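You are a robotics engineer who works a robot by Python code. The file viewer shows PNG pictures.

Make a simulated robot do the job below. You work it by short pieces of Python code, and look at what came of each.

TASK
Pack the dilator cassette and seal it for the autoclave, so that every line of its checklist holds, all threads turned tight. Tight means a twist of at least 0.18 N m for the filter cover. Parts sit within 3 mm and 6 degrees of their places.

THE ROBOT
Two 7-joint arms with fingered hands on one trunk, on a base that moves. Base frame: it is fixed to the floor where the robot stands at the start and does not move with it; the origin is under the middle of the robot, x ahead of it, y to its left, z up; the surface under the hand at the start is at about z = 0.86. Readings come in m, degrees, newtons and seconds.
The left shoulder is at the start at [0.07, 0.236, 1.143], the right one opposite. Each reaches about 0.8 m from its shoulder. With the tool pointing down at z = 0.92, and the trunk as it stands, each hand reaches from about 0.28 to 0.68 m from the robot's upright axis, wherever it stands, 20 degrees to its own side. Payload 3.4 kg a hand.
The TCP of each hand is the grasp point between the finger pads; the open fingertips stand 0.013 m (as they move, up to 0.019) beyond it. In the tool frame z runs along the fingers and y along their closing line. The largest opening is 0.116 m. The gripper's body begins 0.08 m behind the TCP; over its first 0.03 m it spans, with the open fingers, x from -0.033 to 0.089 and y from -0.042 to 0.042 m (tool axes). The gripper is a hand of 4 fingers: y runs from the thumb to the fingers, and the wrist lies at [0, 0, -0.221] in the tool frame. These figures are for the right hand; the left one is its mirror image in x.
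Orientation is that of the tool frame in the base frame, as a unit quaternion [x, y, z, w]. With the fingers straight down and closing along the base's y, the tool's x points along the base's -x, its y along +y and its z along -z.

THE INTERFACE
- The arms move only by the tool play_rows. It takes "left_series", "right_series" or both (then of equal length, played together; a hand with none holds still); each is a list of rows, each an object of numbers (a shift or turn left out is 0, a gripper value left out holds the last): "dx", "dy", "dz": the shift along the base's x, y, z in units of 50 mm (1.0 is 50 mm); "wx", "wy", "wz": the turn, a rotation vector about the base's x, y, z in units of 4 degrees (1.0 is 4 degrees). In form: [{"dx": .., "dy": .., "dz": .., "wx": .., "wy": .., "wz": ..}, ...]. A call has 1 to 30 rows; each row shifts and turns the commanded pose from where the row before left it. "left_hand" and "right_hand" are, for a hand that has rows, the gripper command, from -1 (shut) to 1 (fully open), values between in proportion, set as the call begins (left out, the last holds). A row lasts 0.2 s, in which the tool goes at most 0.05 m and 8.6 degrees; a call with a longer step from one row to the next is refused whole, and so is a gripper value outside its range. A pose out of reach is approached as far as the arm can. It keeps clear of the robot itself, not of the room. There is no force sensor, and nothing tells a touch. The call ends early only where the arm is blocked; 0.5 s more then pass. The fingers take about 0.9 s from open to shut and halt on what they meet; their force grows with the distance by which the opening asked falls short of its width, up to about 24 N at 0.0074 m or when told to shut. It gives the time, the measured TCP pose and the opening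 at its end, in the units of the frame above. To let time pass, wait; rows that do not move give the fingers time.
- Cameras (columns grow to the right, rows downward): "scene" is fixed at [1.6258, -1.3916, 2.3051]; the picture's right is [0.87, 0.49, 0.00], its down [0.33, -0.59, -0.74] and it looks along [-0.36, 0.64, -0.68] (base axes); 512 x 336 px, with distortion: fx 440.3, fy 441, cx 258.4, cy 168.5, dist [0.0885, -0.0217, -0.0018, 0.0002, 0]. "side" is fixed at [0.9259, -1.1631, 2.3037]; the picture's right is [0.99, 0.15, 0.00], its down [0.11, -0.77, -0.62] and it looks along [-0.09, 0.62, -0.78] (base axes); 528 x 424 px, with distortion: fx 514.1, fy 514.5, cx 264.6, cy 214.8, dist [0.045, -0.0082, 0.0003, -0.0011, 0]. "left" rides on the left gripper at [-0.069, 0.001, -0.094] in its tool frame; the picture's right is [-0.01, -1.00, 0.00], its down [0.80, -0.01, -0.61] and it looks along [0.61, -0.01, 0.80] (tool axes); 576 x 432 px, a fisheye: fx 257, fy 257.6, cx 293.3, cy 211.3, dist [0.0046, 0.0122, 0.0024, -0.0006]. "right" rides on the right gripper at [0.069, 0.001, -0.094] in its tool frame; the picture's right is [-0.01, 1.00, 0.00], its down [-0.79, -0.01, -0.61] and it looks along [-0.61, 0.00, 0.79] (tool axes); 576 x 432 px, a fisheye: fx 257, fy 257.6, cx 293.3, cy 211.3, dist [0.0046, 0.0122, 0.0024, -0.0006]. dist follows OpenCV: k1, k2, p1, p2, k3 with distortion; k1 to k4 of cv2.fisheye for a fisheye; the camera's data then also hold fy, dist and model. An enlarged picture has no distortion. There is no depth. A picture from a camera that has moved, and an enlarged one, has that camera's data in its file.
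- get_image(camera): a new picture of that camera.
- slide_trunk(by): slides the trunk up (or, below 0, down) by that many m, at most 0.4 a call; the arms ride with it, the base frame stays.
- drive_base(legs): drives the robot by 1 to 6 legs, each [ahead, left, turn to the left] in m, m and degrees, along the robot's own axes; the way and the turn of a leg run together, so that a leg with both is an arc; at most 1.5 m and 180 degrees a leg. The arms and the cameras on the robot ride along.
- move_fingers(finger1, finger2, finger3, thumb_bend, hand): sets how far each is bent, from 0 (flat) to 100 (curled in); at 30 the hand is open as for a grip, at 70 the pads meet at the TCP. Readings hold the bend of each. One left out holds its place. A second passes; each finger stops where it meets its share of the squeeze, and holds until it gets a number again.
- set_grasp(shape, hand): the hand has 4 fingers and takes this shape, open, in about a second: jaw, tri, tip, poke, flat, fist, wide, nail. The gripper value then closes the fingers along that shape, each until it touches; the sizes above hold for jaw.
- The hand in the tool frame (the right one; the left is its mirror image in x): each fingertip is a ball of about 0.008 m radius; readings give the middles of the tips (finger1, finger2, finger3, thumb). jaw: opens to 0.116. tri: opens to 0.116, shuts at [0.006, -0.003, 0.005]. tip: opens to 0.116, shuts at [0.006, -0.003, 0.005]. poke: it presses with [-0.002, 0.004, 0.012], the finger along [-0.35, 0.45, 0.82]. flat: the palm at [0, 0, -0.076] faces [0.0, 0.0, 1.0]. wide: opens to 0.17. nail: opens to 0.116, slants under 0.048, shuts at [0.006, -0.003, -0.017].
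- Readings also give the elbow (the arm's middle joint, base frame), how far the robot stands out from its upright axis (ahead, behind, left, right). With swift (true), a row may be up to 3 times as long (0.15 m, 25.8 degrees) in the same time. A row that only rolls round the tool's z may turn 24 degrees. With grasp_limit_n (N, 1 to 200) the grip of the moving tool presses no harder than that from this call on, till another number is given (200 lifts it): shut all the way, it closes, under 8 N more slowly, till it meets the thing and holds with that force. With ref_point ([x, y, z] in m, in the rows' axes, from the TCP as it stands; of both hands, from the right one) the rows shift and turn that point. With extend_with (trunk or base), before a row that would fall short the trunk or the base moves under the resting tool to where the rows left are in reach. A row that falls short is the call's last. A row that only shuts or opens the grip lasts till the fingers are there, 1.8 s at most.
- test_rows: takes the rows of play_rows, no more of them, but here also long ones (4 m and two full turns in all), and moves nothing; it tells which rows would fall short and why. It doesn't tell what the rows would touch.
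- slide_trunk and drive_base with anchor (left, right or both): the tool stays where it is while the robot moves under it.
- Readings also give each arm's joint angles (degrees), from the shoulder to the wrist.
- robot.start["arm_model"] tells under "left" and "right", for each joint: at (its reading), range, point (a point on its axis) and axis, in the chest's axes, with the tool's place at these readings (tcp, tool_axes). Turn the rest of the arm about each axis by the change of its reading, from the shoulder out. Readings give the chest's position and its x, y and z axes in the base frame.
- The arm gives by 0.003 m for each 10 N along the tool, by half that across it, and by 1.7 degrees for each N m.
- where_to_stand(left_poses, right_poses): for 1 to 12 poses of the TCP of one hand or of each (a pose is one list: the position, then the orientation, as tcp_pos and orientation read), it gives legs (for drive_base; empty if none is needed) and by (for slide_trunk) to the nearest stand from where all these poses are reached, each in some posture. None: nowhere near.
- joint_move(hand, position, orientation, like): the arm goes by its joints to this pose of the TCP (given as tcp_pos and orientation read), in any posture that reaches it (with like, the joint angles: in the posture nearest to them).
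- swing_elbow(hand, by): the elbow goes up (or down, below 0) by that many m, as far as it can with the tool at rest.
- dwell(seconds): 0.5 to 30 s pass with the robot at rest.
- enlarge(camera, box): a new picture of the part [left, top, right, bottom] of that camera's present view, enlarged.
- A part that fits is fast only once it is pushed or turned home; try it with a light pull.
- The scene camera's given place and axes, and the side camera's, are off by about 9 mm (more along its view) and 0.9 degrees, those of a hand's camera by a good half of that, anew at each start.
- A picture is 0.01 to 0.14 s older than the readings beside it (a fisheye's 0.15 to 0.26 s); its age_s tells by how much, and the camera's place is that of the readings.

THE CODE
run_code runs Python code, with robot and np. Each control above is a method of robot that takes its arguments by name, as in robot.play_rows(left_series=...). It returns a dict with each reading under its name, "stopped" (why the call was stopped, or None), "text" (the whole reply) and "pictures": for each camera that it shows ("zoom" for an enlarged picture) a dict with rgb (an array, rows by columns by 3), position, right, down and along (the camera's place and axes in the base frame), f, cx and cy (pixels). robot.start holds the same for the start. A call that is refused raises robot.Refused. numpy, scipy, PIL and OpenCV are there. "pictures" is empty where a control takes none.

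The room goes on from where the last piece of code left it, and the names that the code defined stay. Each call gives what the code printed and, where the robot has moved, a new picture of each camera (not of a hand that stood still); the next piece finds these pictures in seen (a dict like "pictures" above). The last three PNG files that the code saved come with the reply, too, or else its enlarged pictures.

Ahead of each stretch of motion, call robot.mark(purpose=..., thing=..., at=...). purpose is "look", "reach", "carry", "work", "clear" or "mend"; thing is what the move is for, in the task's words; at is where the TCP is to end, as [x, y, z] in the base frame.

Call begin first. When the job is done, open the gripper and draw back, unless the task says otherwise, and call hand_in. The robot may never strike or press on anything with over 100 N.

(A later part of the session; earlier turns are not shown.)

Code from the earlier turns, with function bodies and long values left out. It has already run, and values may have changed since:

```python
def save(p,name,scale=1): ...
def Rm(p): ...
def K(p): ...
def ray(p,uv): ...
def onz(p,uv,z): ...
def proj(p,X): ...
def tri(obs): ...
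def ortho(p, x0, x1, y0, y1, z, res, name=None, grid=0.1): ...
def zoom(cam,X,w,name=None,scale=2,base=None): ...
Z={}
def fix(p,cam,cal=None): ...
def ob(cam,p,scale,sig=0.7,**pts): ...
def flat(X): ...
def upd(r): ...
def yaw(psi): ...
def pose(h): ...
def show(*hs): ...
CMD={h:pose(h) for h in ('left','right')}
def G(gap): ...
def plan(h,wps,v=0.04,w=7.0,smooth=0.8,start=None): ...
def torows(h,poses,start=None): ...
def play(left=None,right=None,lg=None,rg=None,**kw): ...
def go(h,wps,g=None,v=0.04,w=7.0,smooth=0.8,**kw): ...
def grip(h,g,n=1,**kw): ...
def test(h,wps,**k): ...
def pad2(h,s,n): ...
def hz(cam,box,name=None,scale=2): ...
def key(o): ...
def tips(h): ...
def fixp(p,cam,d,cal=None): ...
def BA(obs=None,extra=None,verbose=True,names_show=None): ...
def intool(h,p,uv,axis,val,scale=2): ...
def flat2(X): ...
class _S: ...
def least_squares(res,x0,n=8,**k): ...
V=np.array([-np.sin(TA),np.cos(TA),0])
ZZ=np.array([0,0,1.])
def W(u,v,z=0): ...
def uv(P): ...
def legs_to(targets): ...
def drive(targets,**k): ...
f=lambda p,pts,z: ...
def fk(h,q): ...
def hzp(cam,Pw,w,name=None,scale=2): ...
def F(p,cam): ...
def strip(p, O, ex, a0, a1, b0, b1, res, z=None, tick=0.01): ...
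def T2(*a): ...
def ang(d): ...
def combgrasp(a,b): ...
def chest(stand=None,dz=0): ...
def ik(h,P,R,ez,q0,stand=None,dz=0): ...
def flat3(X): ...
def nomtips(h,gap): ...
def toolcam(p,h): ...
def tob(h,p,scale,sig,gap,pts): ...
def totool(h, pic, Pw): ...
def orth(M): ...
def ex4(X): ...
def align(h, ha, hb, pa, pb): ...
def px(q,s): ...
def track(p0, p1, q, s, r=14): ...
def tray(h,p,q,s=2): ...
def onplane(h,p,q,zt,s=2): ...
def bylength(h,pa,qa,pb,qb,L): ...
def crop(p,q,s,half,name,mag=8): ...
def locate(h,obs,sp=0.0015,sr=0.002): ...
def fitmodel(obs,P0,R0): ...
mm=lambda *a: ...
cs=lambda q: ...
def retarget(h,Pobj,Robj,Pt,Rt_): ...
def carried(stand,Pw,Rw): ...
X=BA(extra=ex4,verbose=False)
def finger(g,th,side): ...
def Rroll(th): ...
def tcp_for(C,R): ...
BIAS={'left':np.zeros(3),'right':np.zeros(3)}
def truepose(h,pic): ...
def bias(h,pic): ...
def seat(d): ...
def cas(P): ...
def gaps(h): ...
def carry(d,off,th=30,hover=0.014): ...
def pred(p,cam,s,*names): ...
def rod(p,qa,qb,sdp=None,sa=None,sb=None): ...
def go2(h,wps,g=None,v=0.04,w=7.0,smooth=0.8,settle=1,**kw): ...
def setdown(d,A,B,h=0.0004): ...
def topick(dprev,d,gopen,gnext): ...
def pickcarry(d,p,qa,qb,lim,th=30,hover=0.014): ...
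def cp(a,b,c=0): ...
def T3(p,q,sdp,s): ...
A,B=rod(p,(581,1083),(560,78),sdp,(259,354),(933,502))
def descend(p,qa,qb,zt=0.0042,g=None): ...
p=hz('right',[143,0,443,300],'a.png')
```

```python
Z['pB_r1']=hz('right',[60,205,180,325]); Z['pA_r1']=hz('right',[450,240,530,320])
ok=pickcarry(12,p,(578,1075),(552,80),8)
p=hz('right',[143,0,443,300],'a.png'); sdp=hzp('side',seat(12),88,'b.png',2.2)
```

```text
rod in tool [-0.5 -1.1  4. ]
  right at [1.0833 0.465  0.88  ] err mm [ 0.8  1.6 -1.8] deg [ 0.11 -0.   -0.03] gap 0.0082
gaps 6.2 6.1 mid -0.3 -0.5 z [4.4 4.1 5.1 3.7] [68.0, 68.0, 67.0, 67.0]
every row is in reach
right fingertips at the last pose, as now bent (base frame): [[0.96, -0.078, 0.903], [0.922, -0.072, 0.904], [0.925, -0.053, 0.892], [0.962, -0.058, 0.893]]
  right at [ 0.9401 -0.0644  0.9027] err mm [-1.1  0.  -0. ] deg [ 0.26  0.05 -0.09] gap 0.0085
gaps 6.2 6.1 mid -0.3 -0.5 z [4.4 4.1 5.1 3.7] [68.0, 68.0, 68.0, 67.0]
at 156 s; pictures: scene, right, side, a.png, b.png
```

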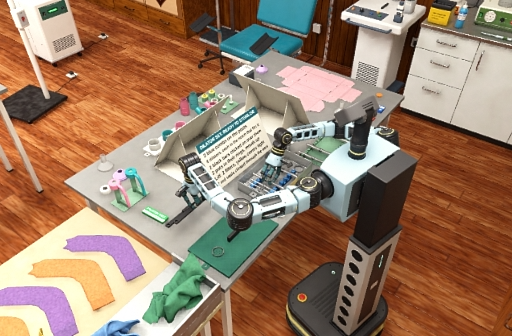

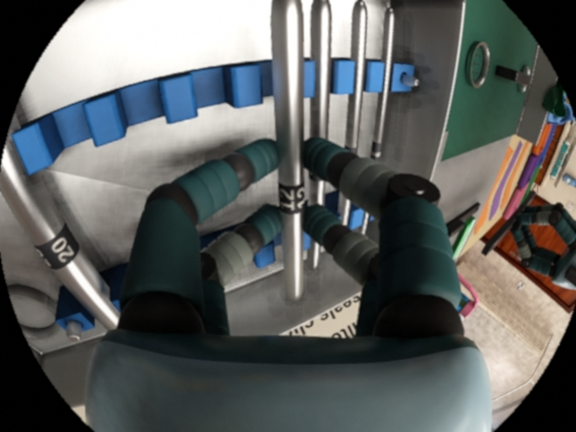

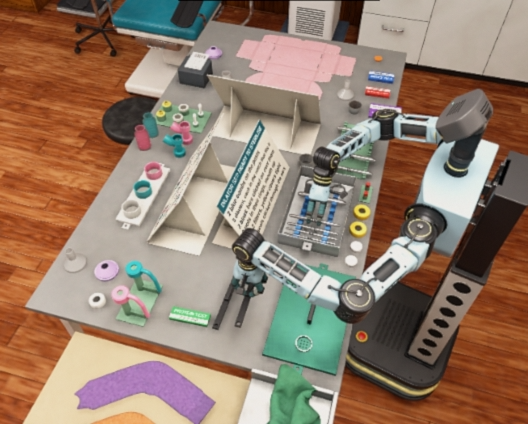

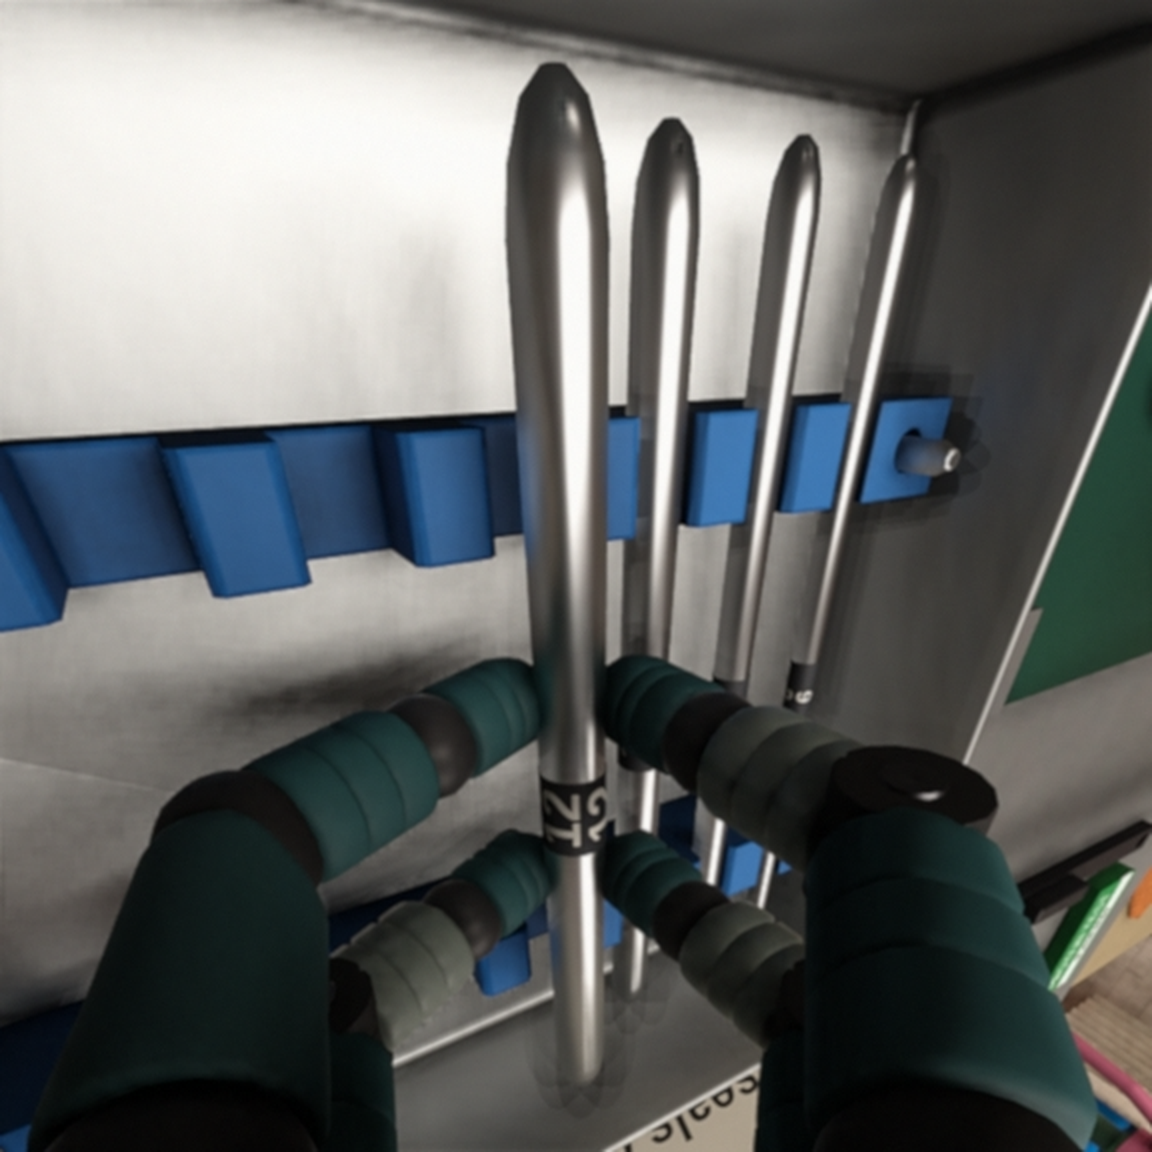

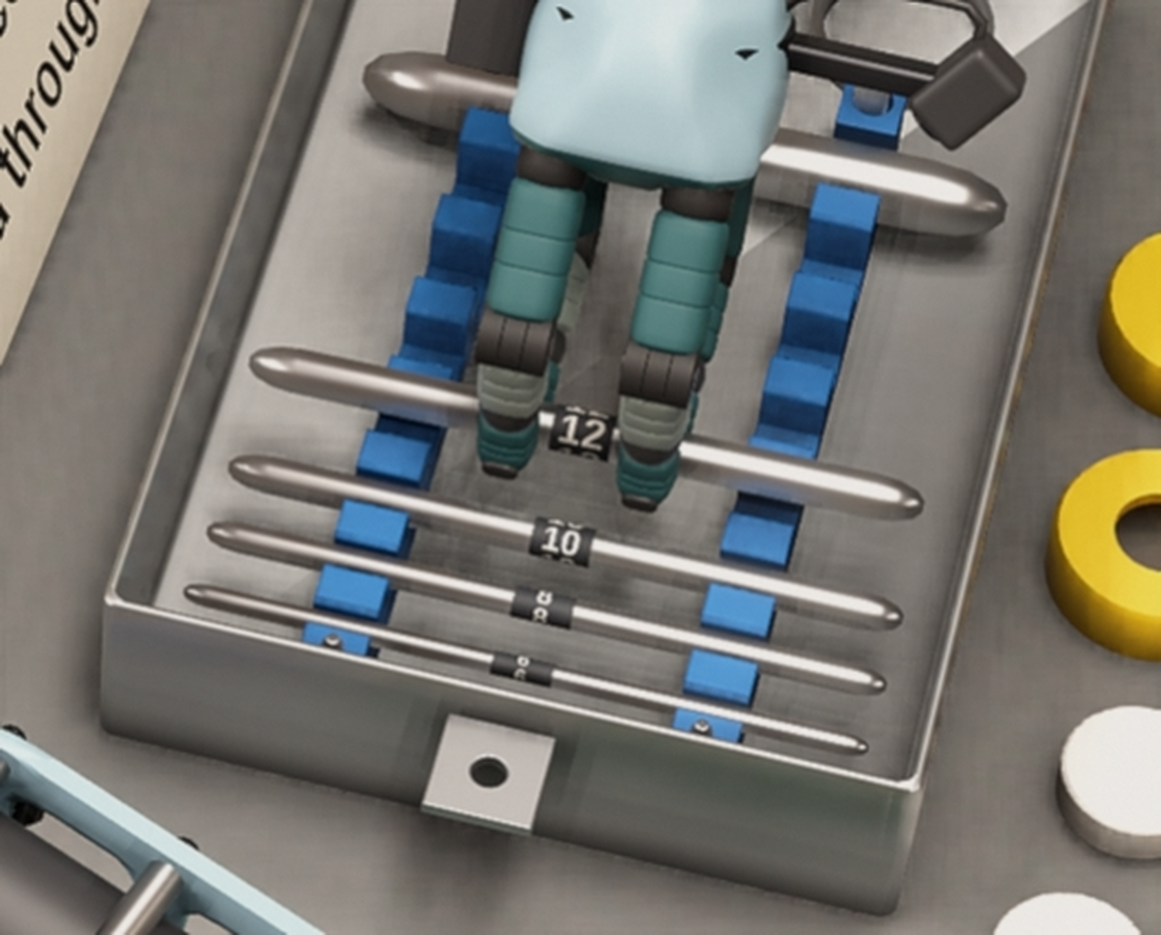

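```python
locate('right',[(p,(952,458),2,X['p2a'])]); bias('right',p)
A,B=rod(p,(581,1087),(552,65),sdp,(251,360),(922,503))
rod(p,(633,995),(672,120),sdp,(230,465),(902,617))
```

```text
located [-0.03  0.01 -0.  ] [-0.4 -1.3  2.3] res px [0.2 0.1]
true-cmd (u,v,z) mm [-1.5  1.3  2.1] rot [ 0.34  0.17 -0.21]
hand only [-90.8 -28.7  13.4] [ 88.2 -28.3  12.2] tool [-0.3 -0.6  0.2]
with side [-90.8 -29.5  12.5] [ 88.1 -28.3  12.3] [ 0.4 -2.  -0.  -0.  -0.7 -2.5 -0.1  0.  -0.1  0.1]
hand only [-89.3 -57.   -4.7] [ 89.7 -56.2  -6.1] tool [ 1.4 14.8 30. ]
with side [-89.5 -55.7  -3.3] [ 89.2 -54.2  -3.3] [-0.7  2.7 -0.1 -0.9 -1.2  1.4 -1.   0.3 -1.1 -0. ]
at 156 s; pictures: none, as the robot has not moved
```

```python
robot.mark(purpose='carry',thing='dilator 12',at=[float(x) for x in seat(12)])
T=setdown(12,A,B,0.0045); gaps('right')
p=hz('right',[143,0,443,300],'a.png'); sdp=hzp('side',seat(12),88,'b.png',2.2)
```

```text
correction [  1.3  -0.4 -14.6] -0.39
  right at [ 0.9432 -0.0645  0.8881] err mm [ 0.7  0.5 -0. ] deg [ 0.26  0.04 -0.17] gap 0.0085
gaps 5.5 6.1 mid -0.7 -0.5 z [4.1 4.1 5.1 3.7] [68.0, 68.0, 68.0, 67.0]
at 158 s; pictures: scene, right, side, a.png, b.png
```

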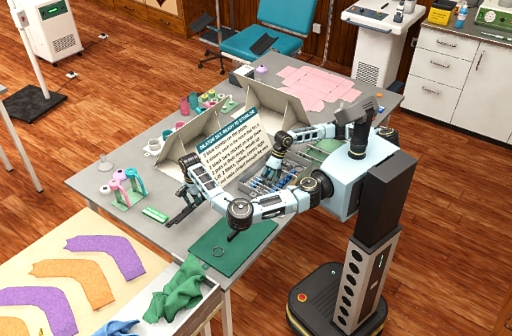

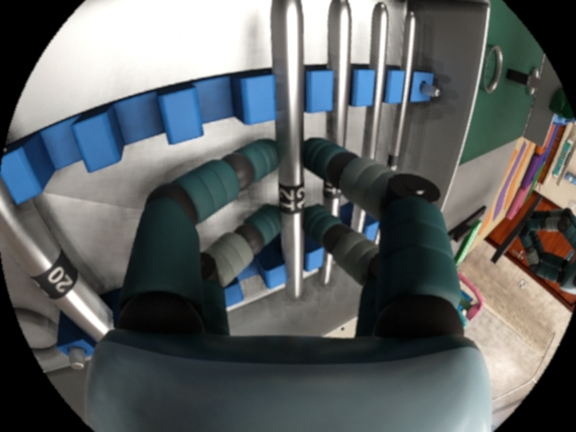

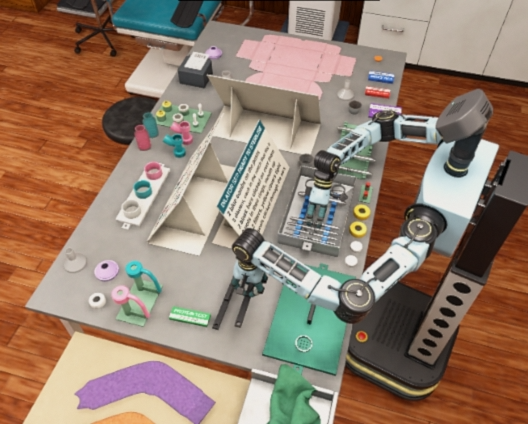

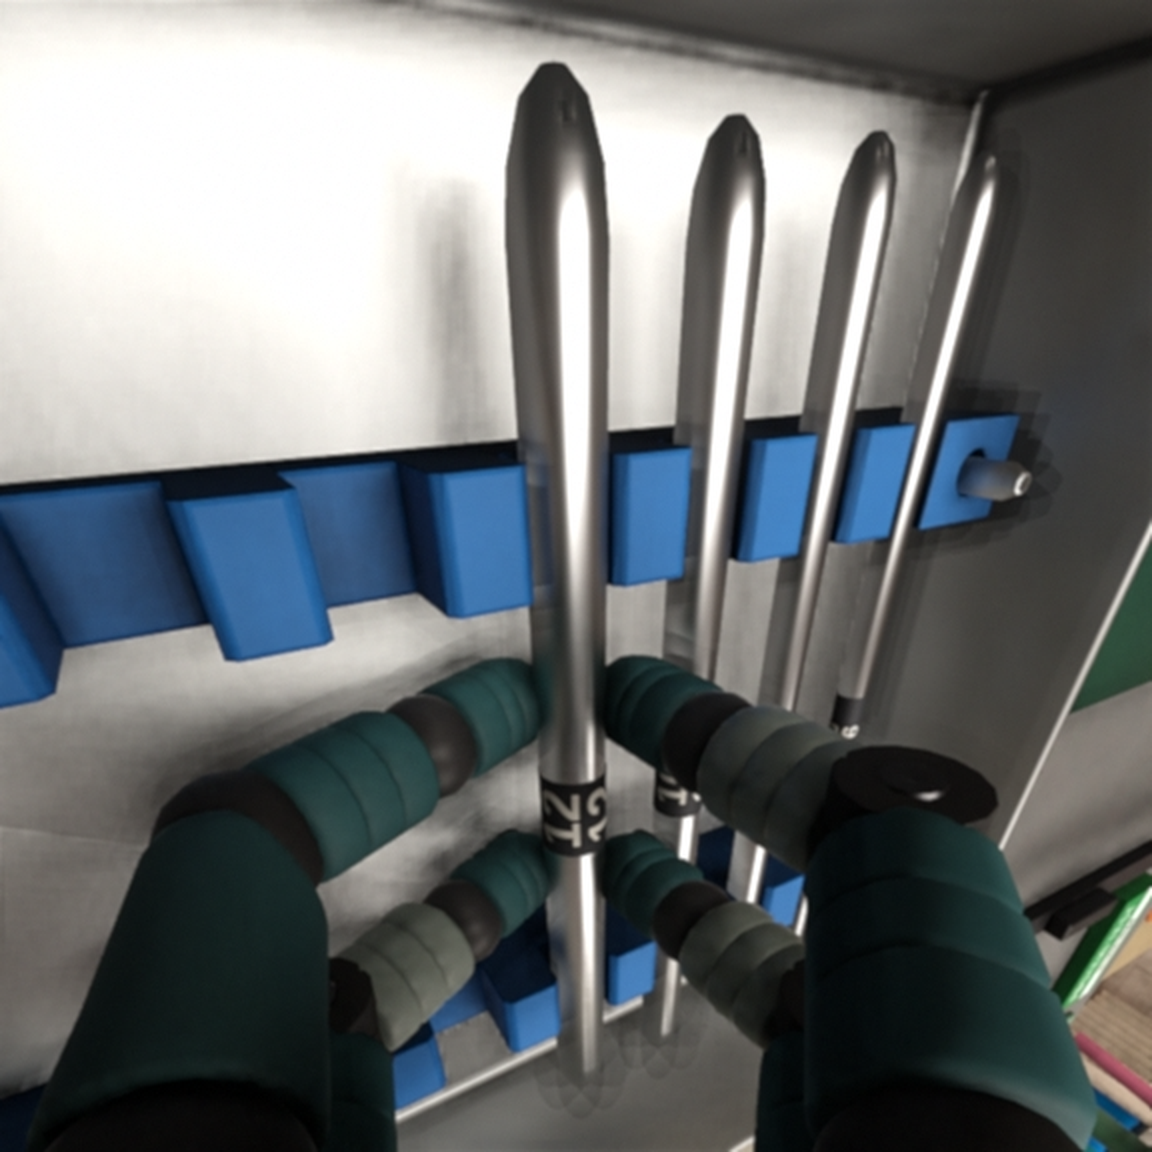

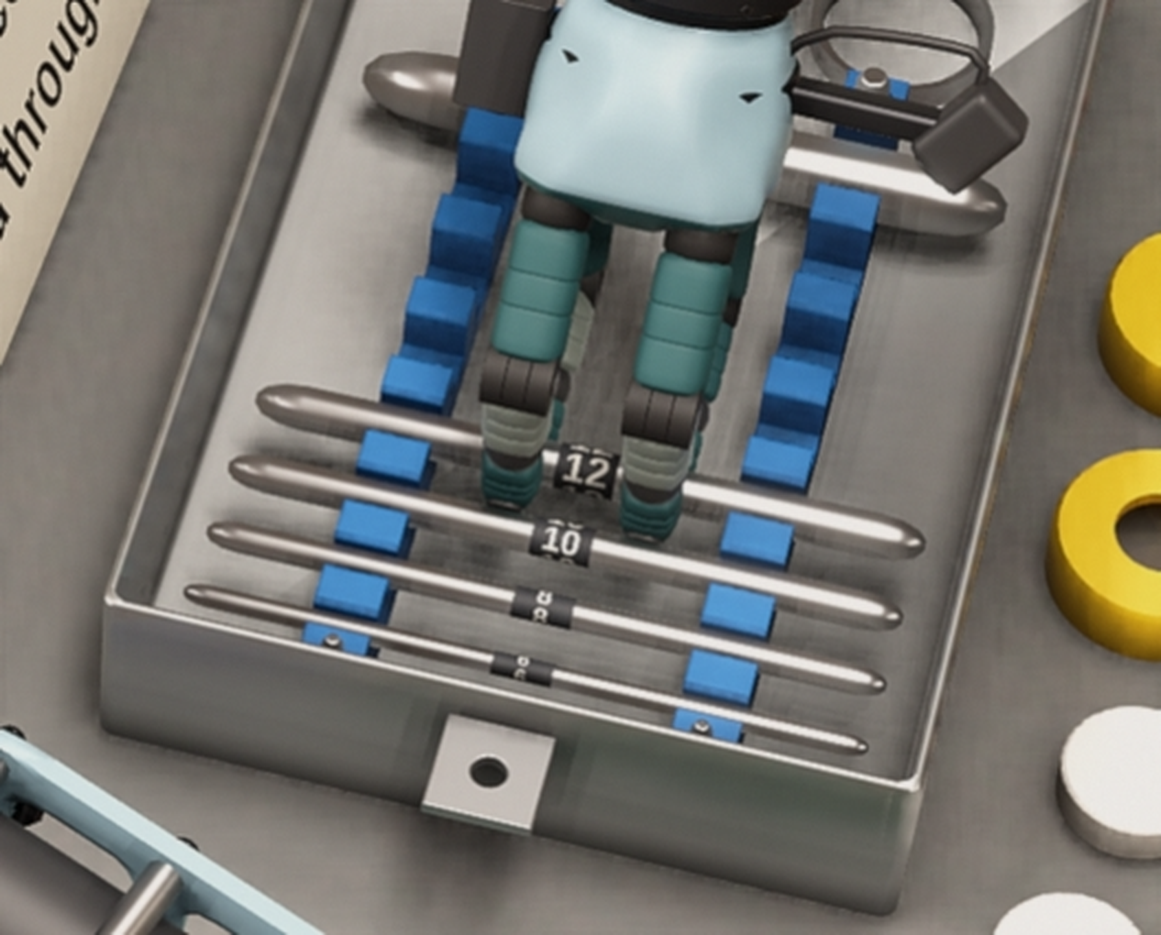

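```python
topick(12,14,0.016,0.021)
p=hz('right',[143,0,443,300],'a.png'); sdp=hzp('side',seat(12),88,'b.png',2.2)
```

```text
right at [ 0.9432 -0.064   0.8882] err mm [0.7 1.  0.1] deg [ 0.27  0.15 -0.2 ] gap 0.0147
gaps 12.5 12.9 mid -0.8 -0.7 z [3.7 4.6 4.5 3.4] [67.0, 66.0, 65.0, 65.0]
  right at [ 0.9556 -0.0012  0.953 ] err mm [-0.8  1.4  1.3] deg [ 0.07  0.08 -0.27] gap 0.0167
  right at [1.0504 0.2172 0.9003] err mm [ 1.   1.3 -0.7] deg [-0.01 -0.11  0.  ] gap 0.0201
gaps 21.0 20.3 mid 0.5 -0.0 z [4.8 4.9 5.4 4.3] [63.0, 63.0, 63.0, 63.0]
at 163 s; pictures: scene, right, side, a.png, b.png
```

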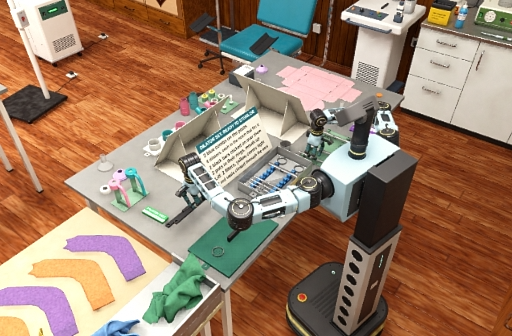

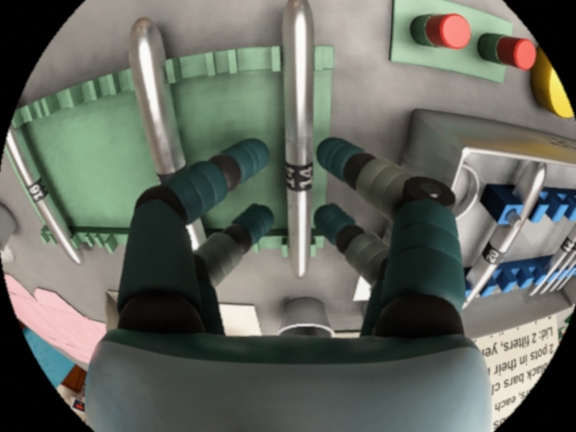

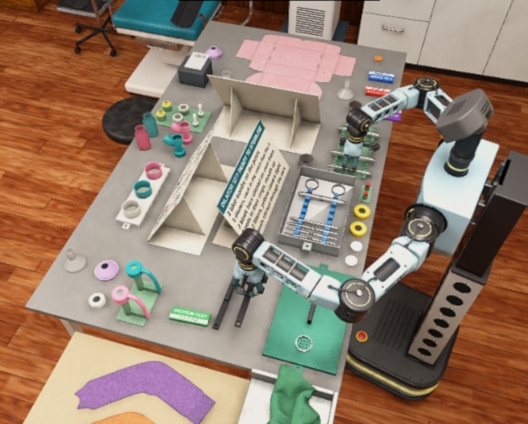

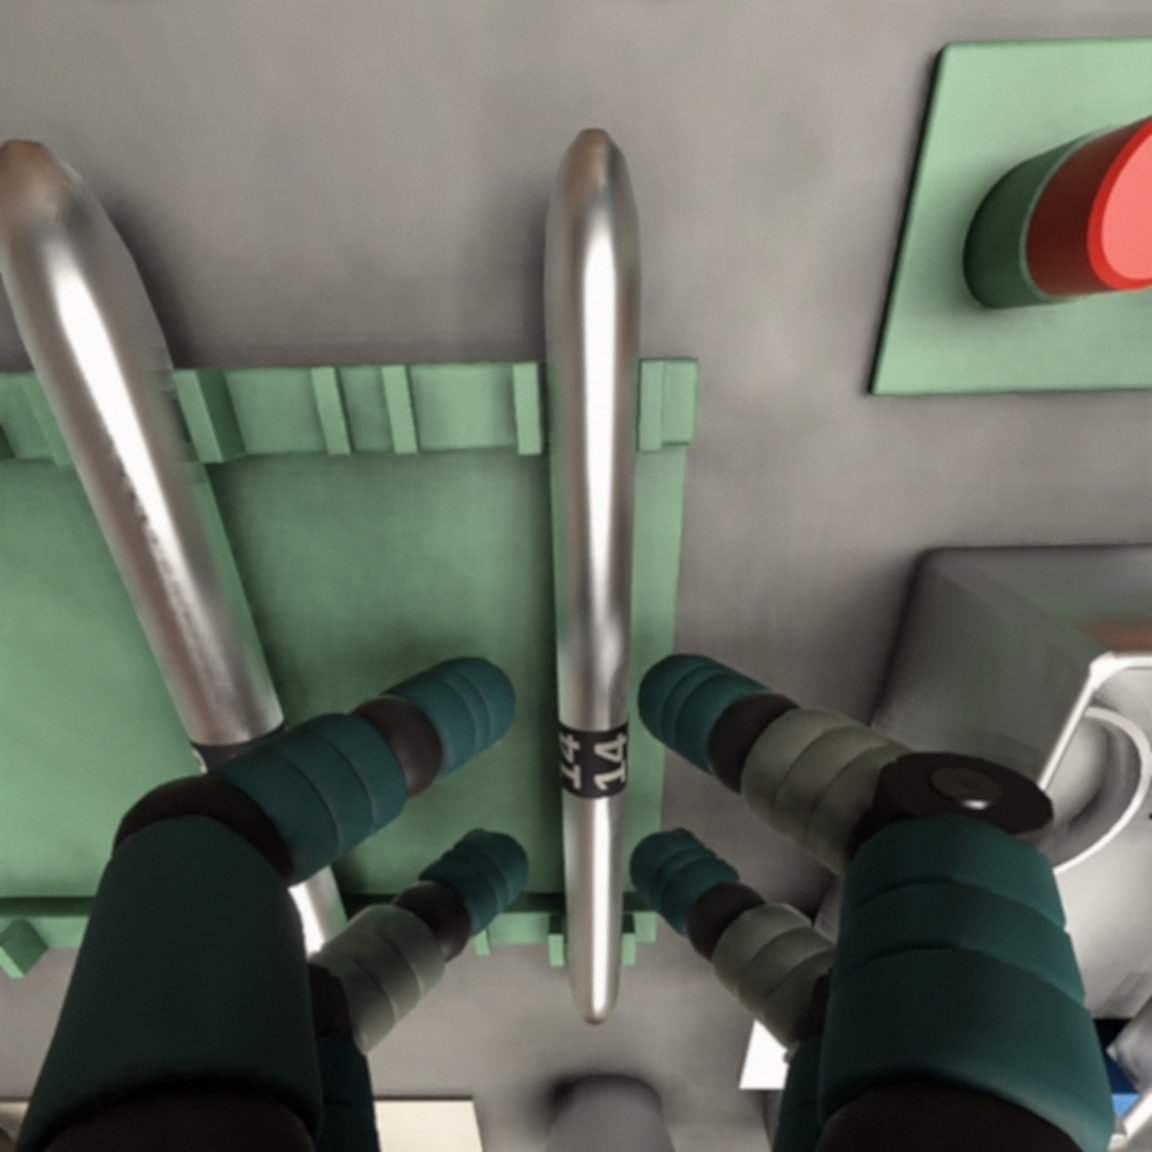

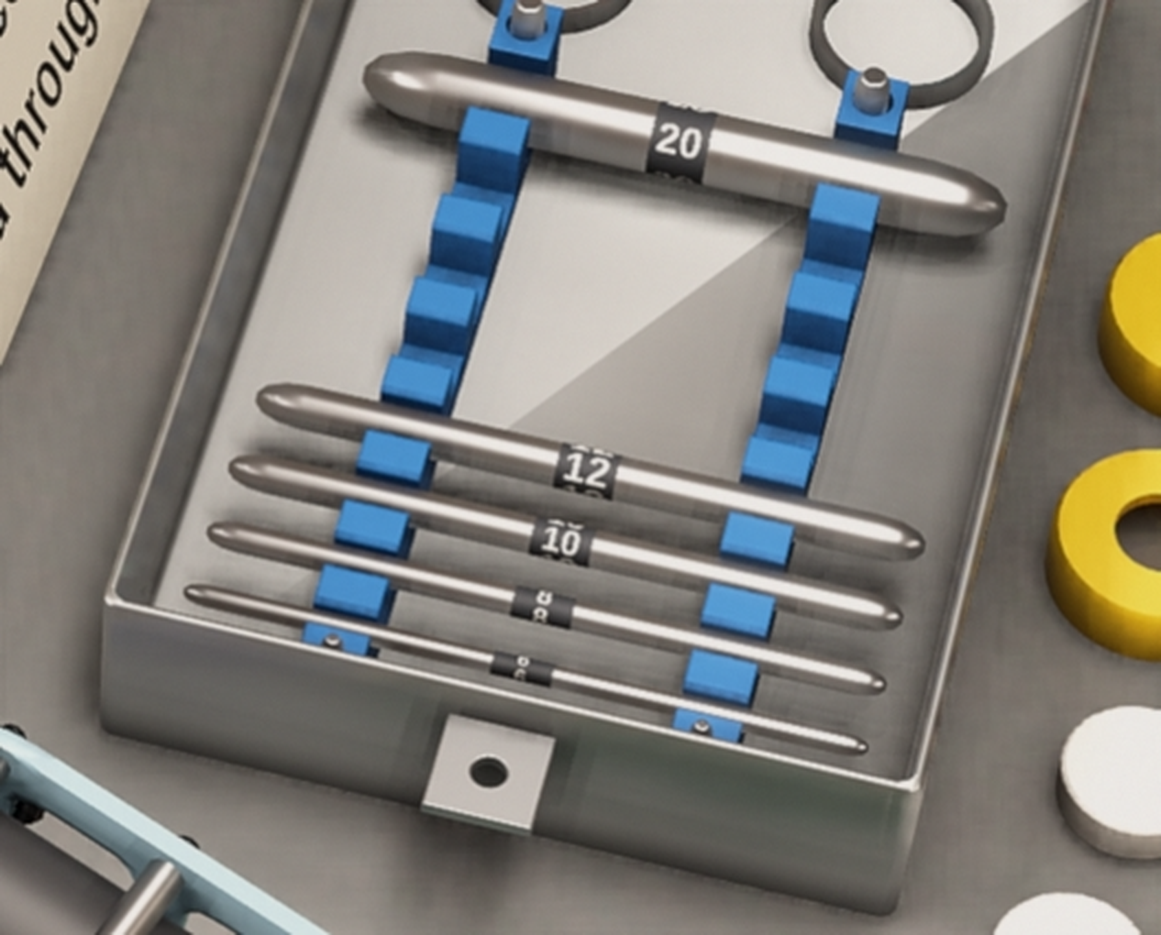

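```python
Z['seal_r1']=hz('right',[400,0,550,110],'c.png',2); Z['pA_r2']=hz('right',[265,280,345,350])
descend(p,(595,1022),(593,130),zt=0.0052); gaps('right')
p=hz('right',[143,0,443,300],'a.png'); Z['seal_r2']=hz('right',[410,0,560,110],'b.png',2)
```

```text
rod in tool [-0.0903  0.0041  0.0218] [0.0886 0.0032 0.0218]
  right at [1.0513 0.2138 0.8831] err mm [ 3.2  1.2 -1.3] deg [-0.01 -0.11  0.  ] gap 0.0201
gaps 21.0 20.3 mid 0.5 -0.0 z [4.8 4.9 5.4 4.3] [63.0, 63.0, 63.0, 63.0]
at 164 s; pictures: scene, right, side, c.png, a.png, b.png
```

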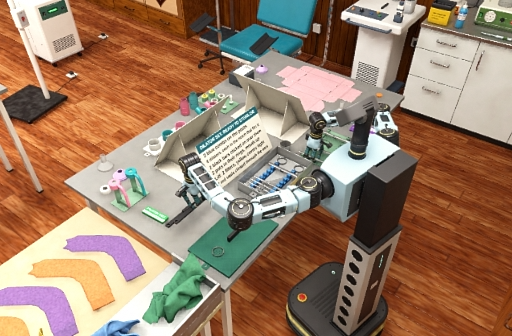

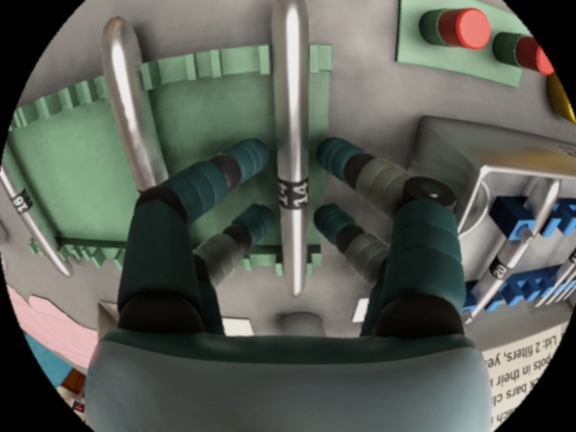

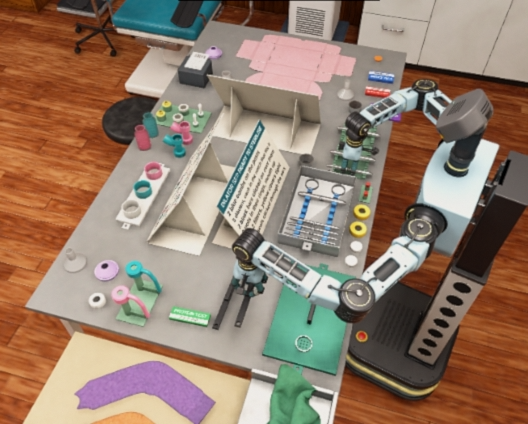

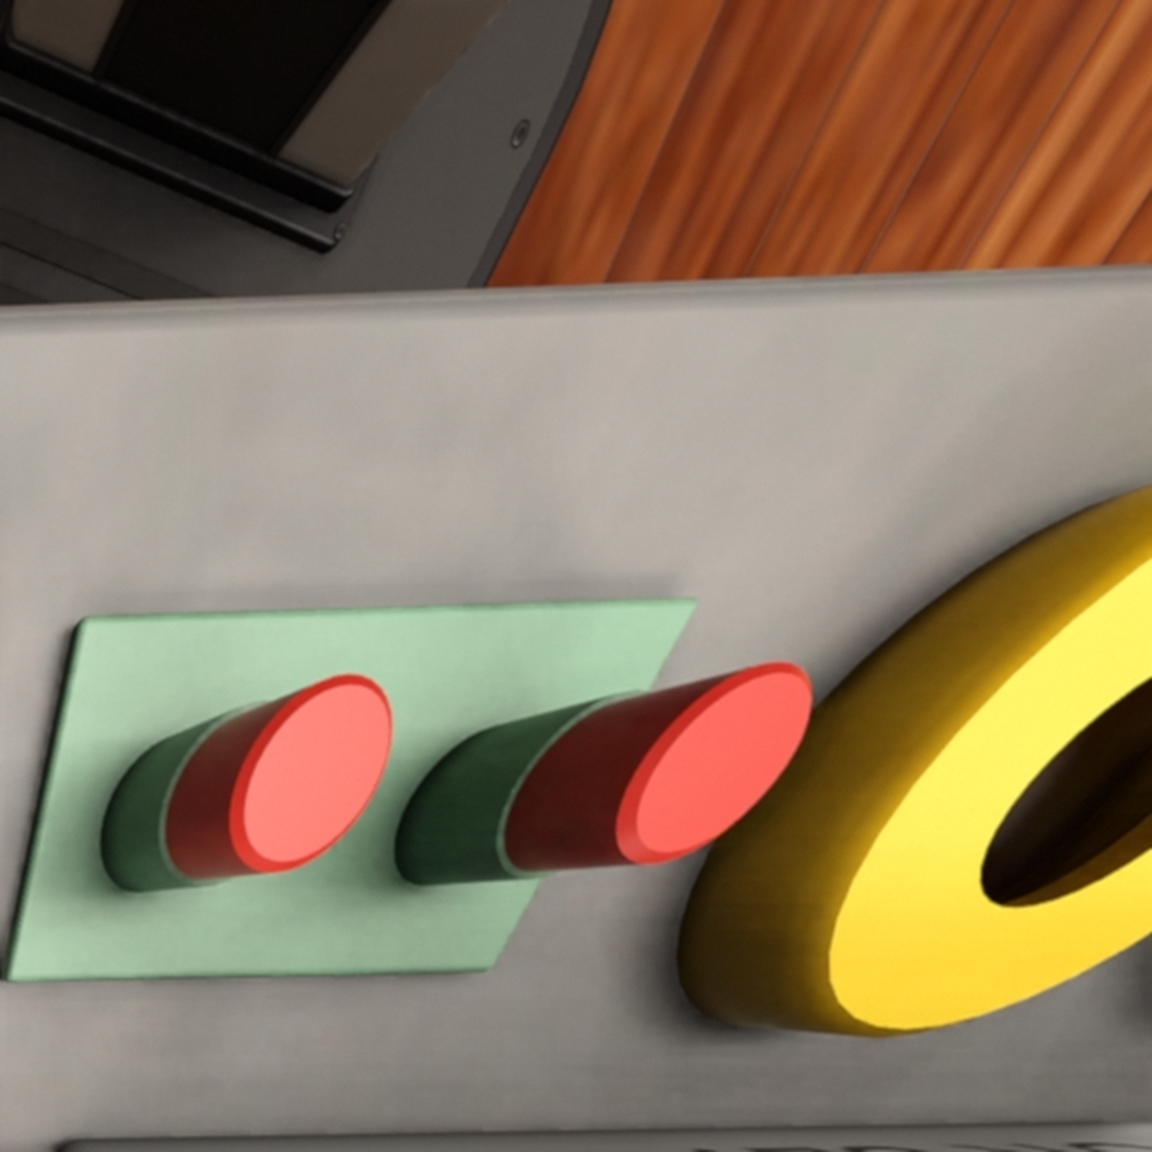

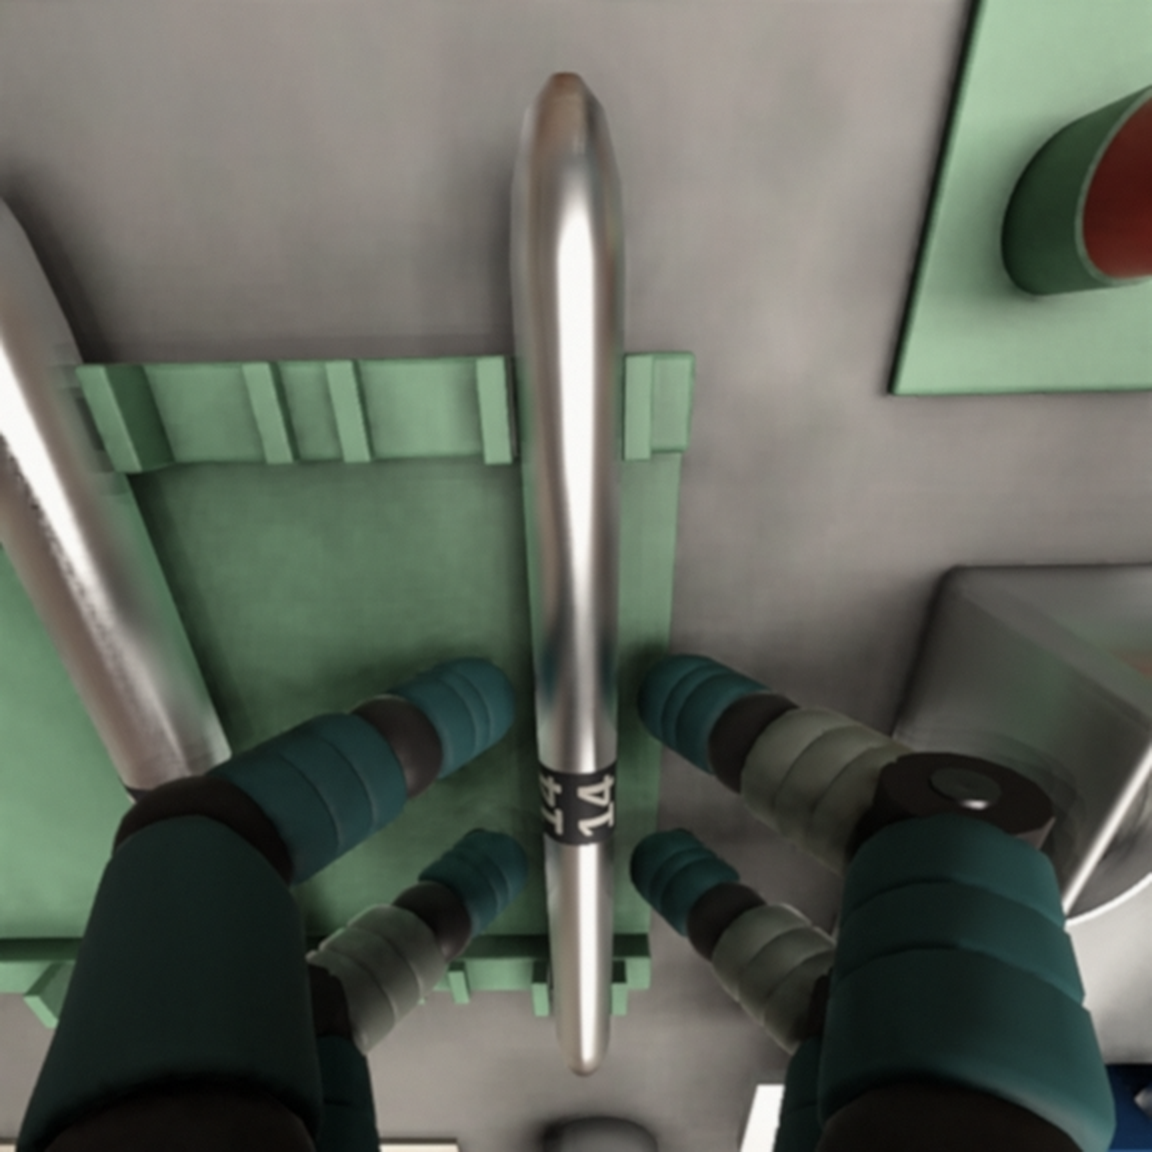

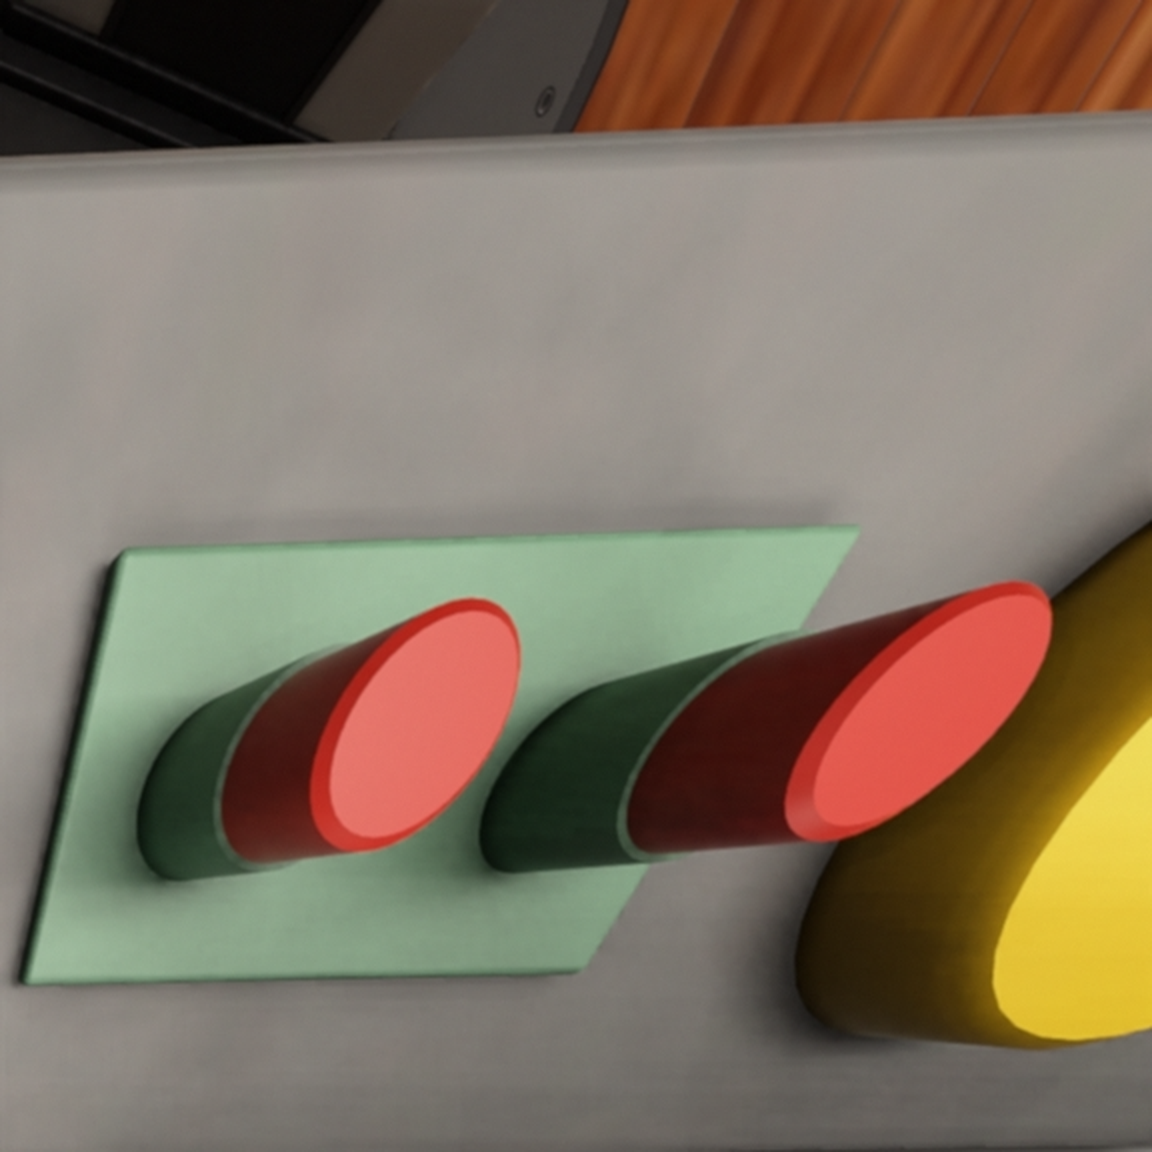

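```python
ok=pickcarry(14,p,(585,1076),(565,73),9)
p=hz('right',[143,0,443,300],'a.png'); sdp=hzp('side',seat(14),88,'b.png',2.2)
```

```text
rod in tool [-0.1  0.5  3.4]
  right at [1.0502 0.2135 0.8844] err mm [ 2.1  0.9 -1.5] deg [-0.01 -0.11  0.  ] gap 0.0201
  right at [1.0504 0.2135 0.8846] err mm [ 2.3  0.9 -1.3] deg [-0.01 -0.11  0.  ] gap 0.0101
gaps 8.2 7.9 mid -0.3 0.4 z [5.1 3.7 4.2 3.6] [67.0, 67.0, 67.0, 66.0]
every row is in reach
right fingertips at the last pose, as now bent (base frame): [[0.963, -0.051, 0.906], [0.925, -0.046, 0.907], [0.928, -0.025, 0.894], [0.966, -0.03, 0.895]]
  right at [ 0.9453 -0.0371  0.9039] err mm [ 0.7  0.  -0.7] deg [ 0.15  0.03 -0.2 ] gap 0.01
gaps 8.0 7.9 mid -0.4 0.4 z [4.2 3.7 4.2 3.6] [67.0, 67.0, 67.0, 66.0]
at 169 s; pictures: scene, right, side, a.png, b.png
```

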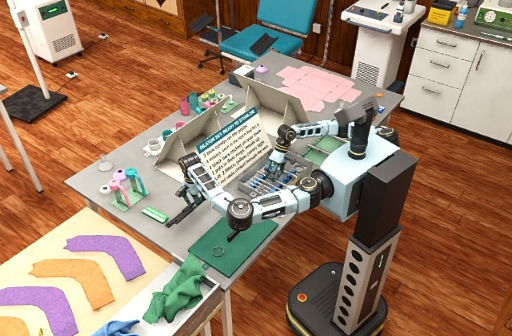

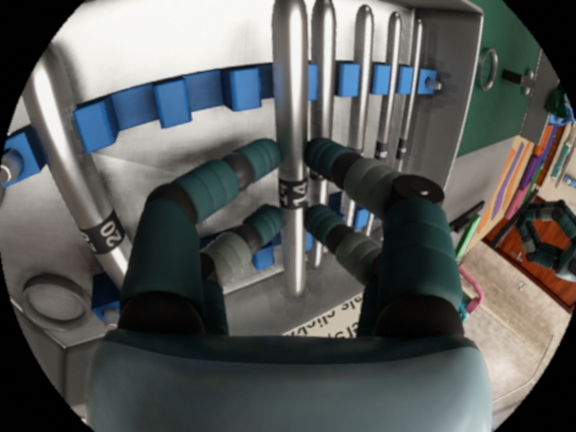

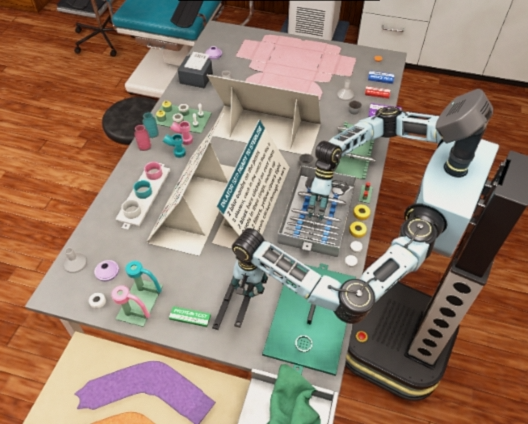

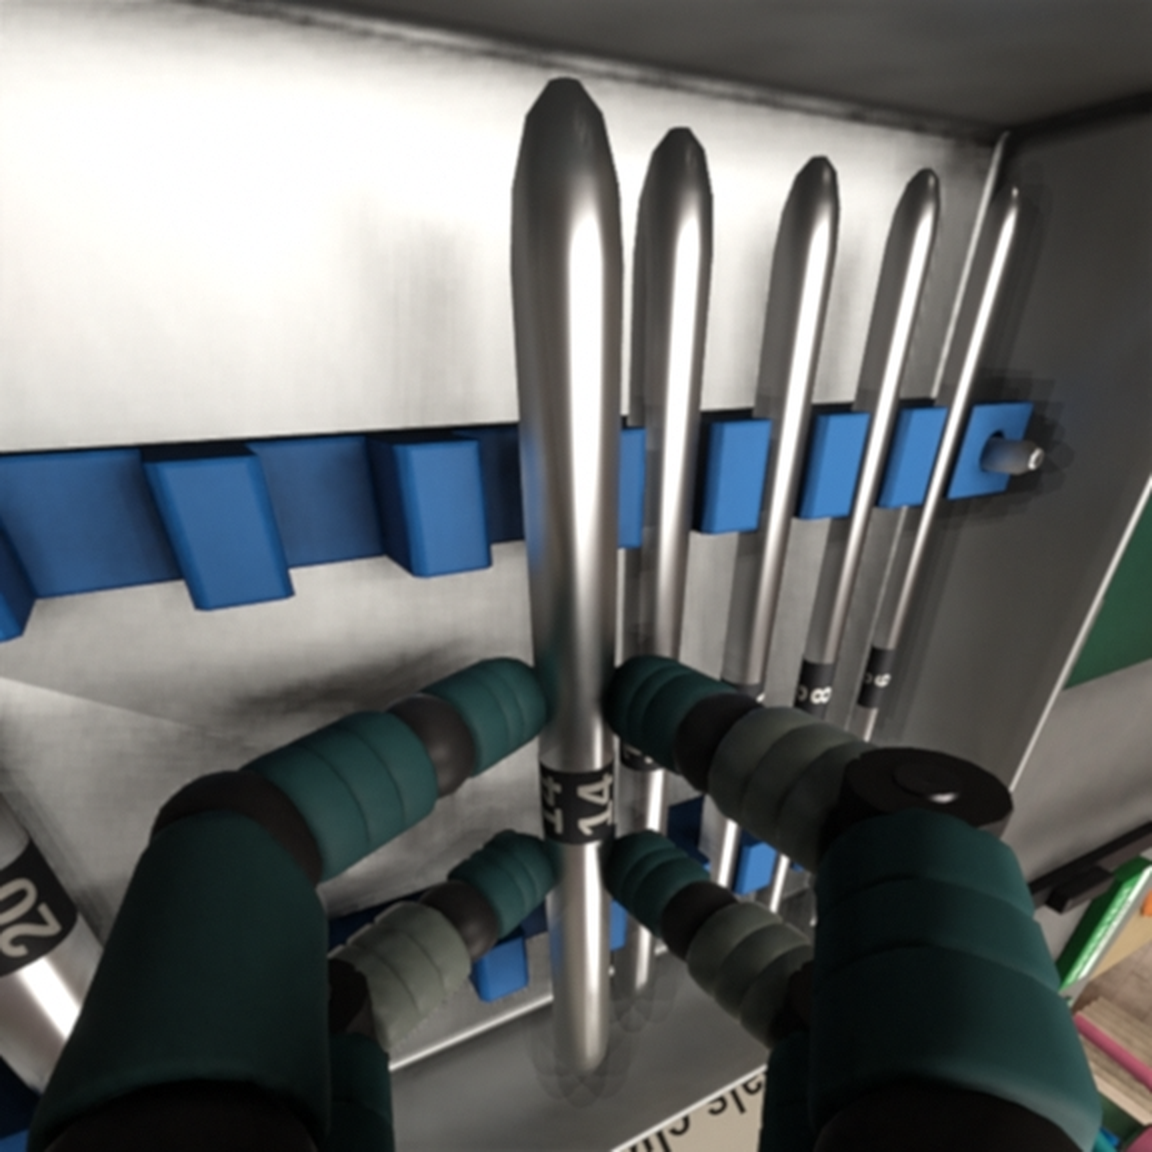

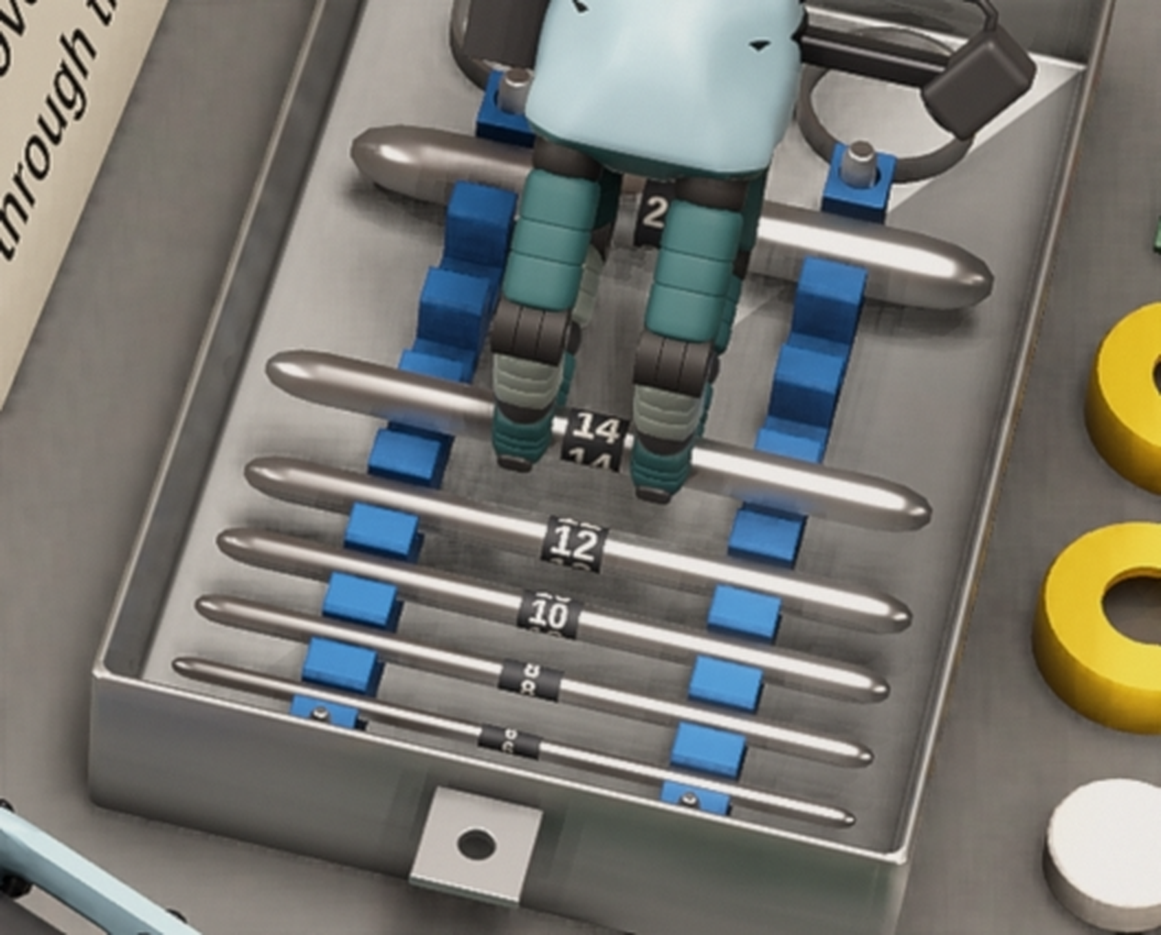

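```python
locate('right',[(p,(1035,458),2,X['p2a'])]); bias('right',p)
A,B=rod(p,(583,1074),(565,80),sdp,(268,369),(930,512))
rod(p,(636,996),(681,129),sdp,(247,471),(910,617))
```

```text
located [-0.02 -0.    0.02] [ 0.8 -0.6  0.7] res px [ 0.1 -0. ]
true-cmd (u,v,z) mm [1.1 1.8 0.6] rot [ 0.34  0.08 -0.35]
hand only [-88.8  -3.   10.4] [90.2 -3.6  9.9] tool [-0.4  0.3  4.2]
with side [-88.8  -3.9   9.4] [90.2 -3.8  9.7] [ 0.5 -2.1  0.1  0.4 -0.  -2.4  1.3 -0.1  0.3 -0.1]
hand only [-87.9 -29.8  -4.2] [ 91.1 -29.8  -5.1] tool [ 0.6 15.9 30.2]
with side [-88.  -29.9  -4.4] [ 90.9 -28.9  -3.9] [-0.  -0.1 -0.  -0.2 -1.  -0.3  0.4  0.2 -0.5 -0.2]
at 169 s; pictures: none, as the robot has not moved
```

```python
robot.mark(purpose='carry',thing='dilator 14',at=[float(x) for x in seat(14)])
T=setdown(14,A,B,0.004); gaps('right')
p=hz('right',[143,0,443,300],'a.png'); sdp=hzp('side',seat(14),88,'b.png',2.2); Z['wide14']=robot.get_image(camera='right')['pictures']['right']
```

```text
correction [ -0.7   1.6 -13.2] -0.05
  right at [ 0.9451 -0.0332  0.8902] err mm [ 1.   2.3 -1.2] deg [ 0.15  0.03 -0.2 ] gap 0.01
gaps 8.0 7.9 mid -0.4 0.4 z [4.2 3.7 4.2 3.6] [67.0, 67.0, 67.0, 66.0]
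at 170 s; pictures: scene, right, side, a.png, b.png
```

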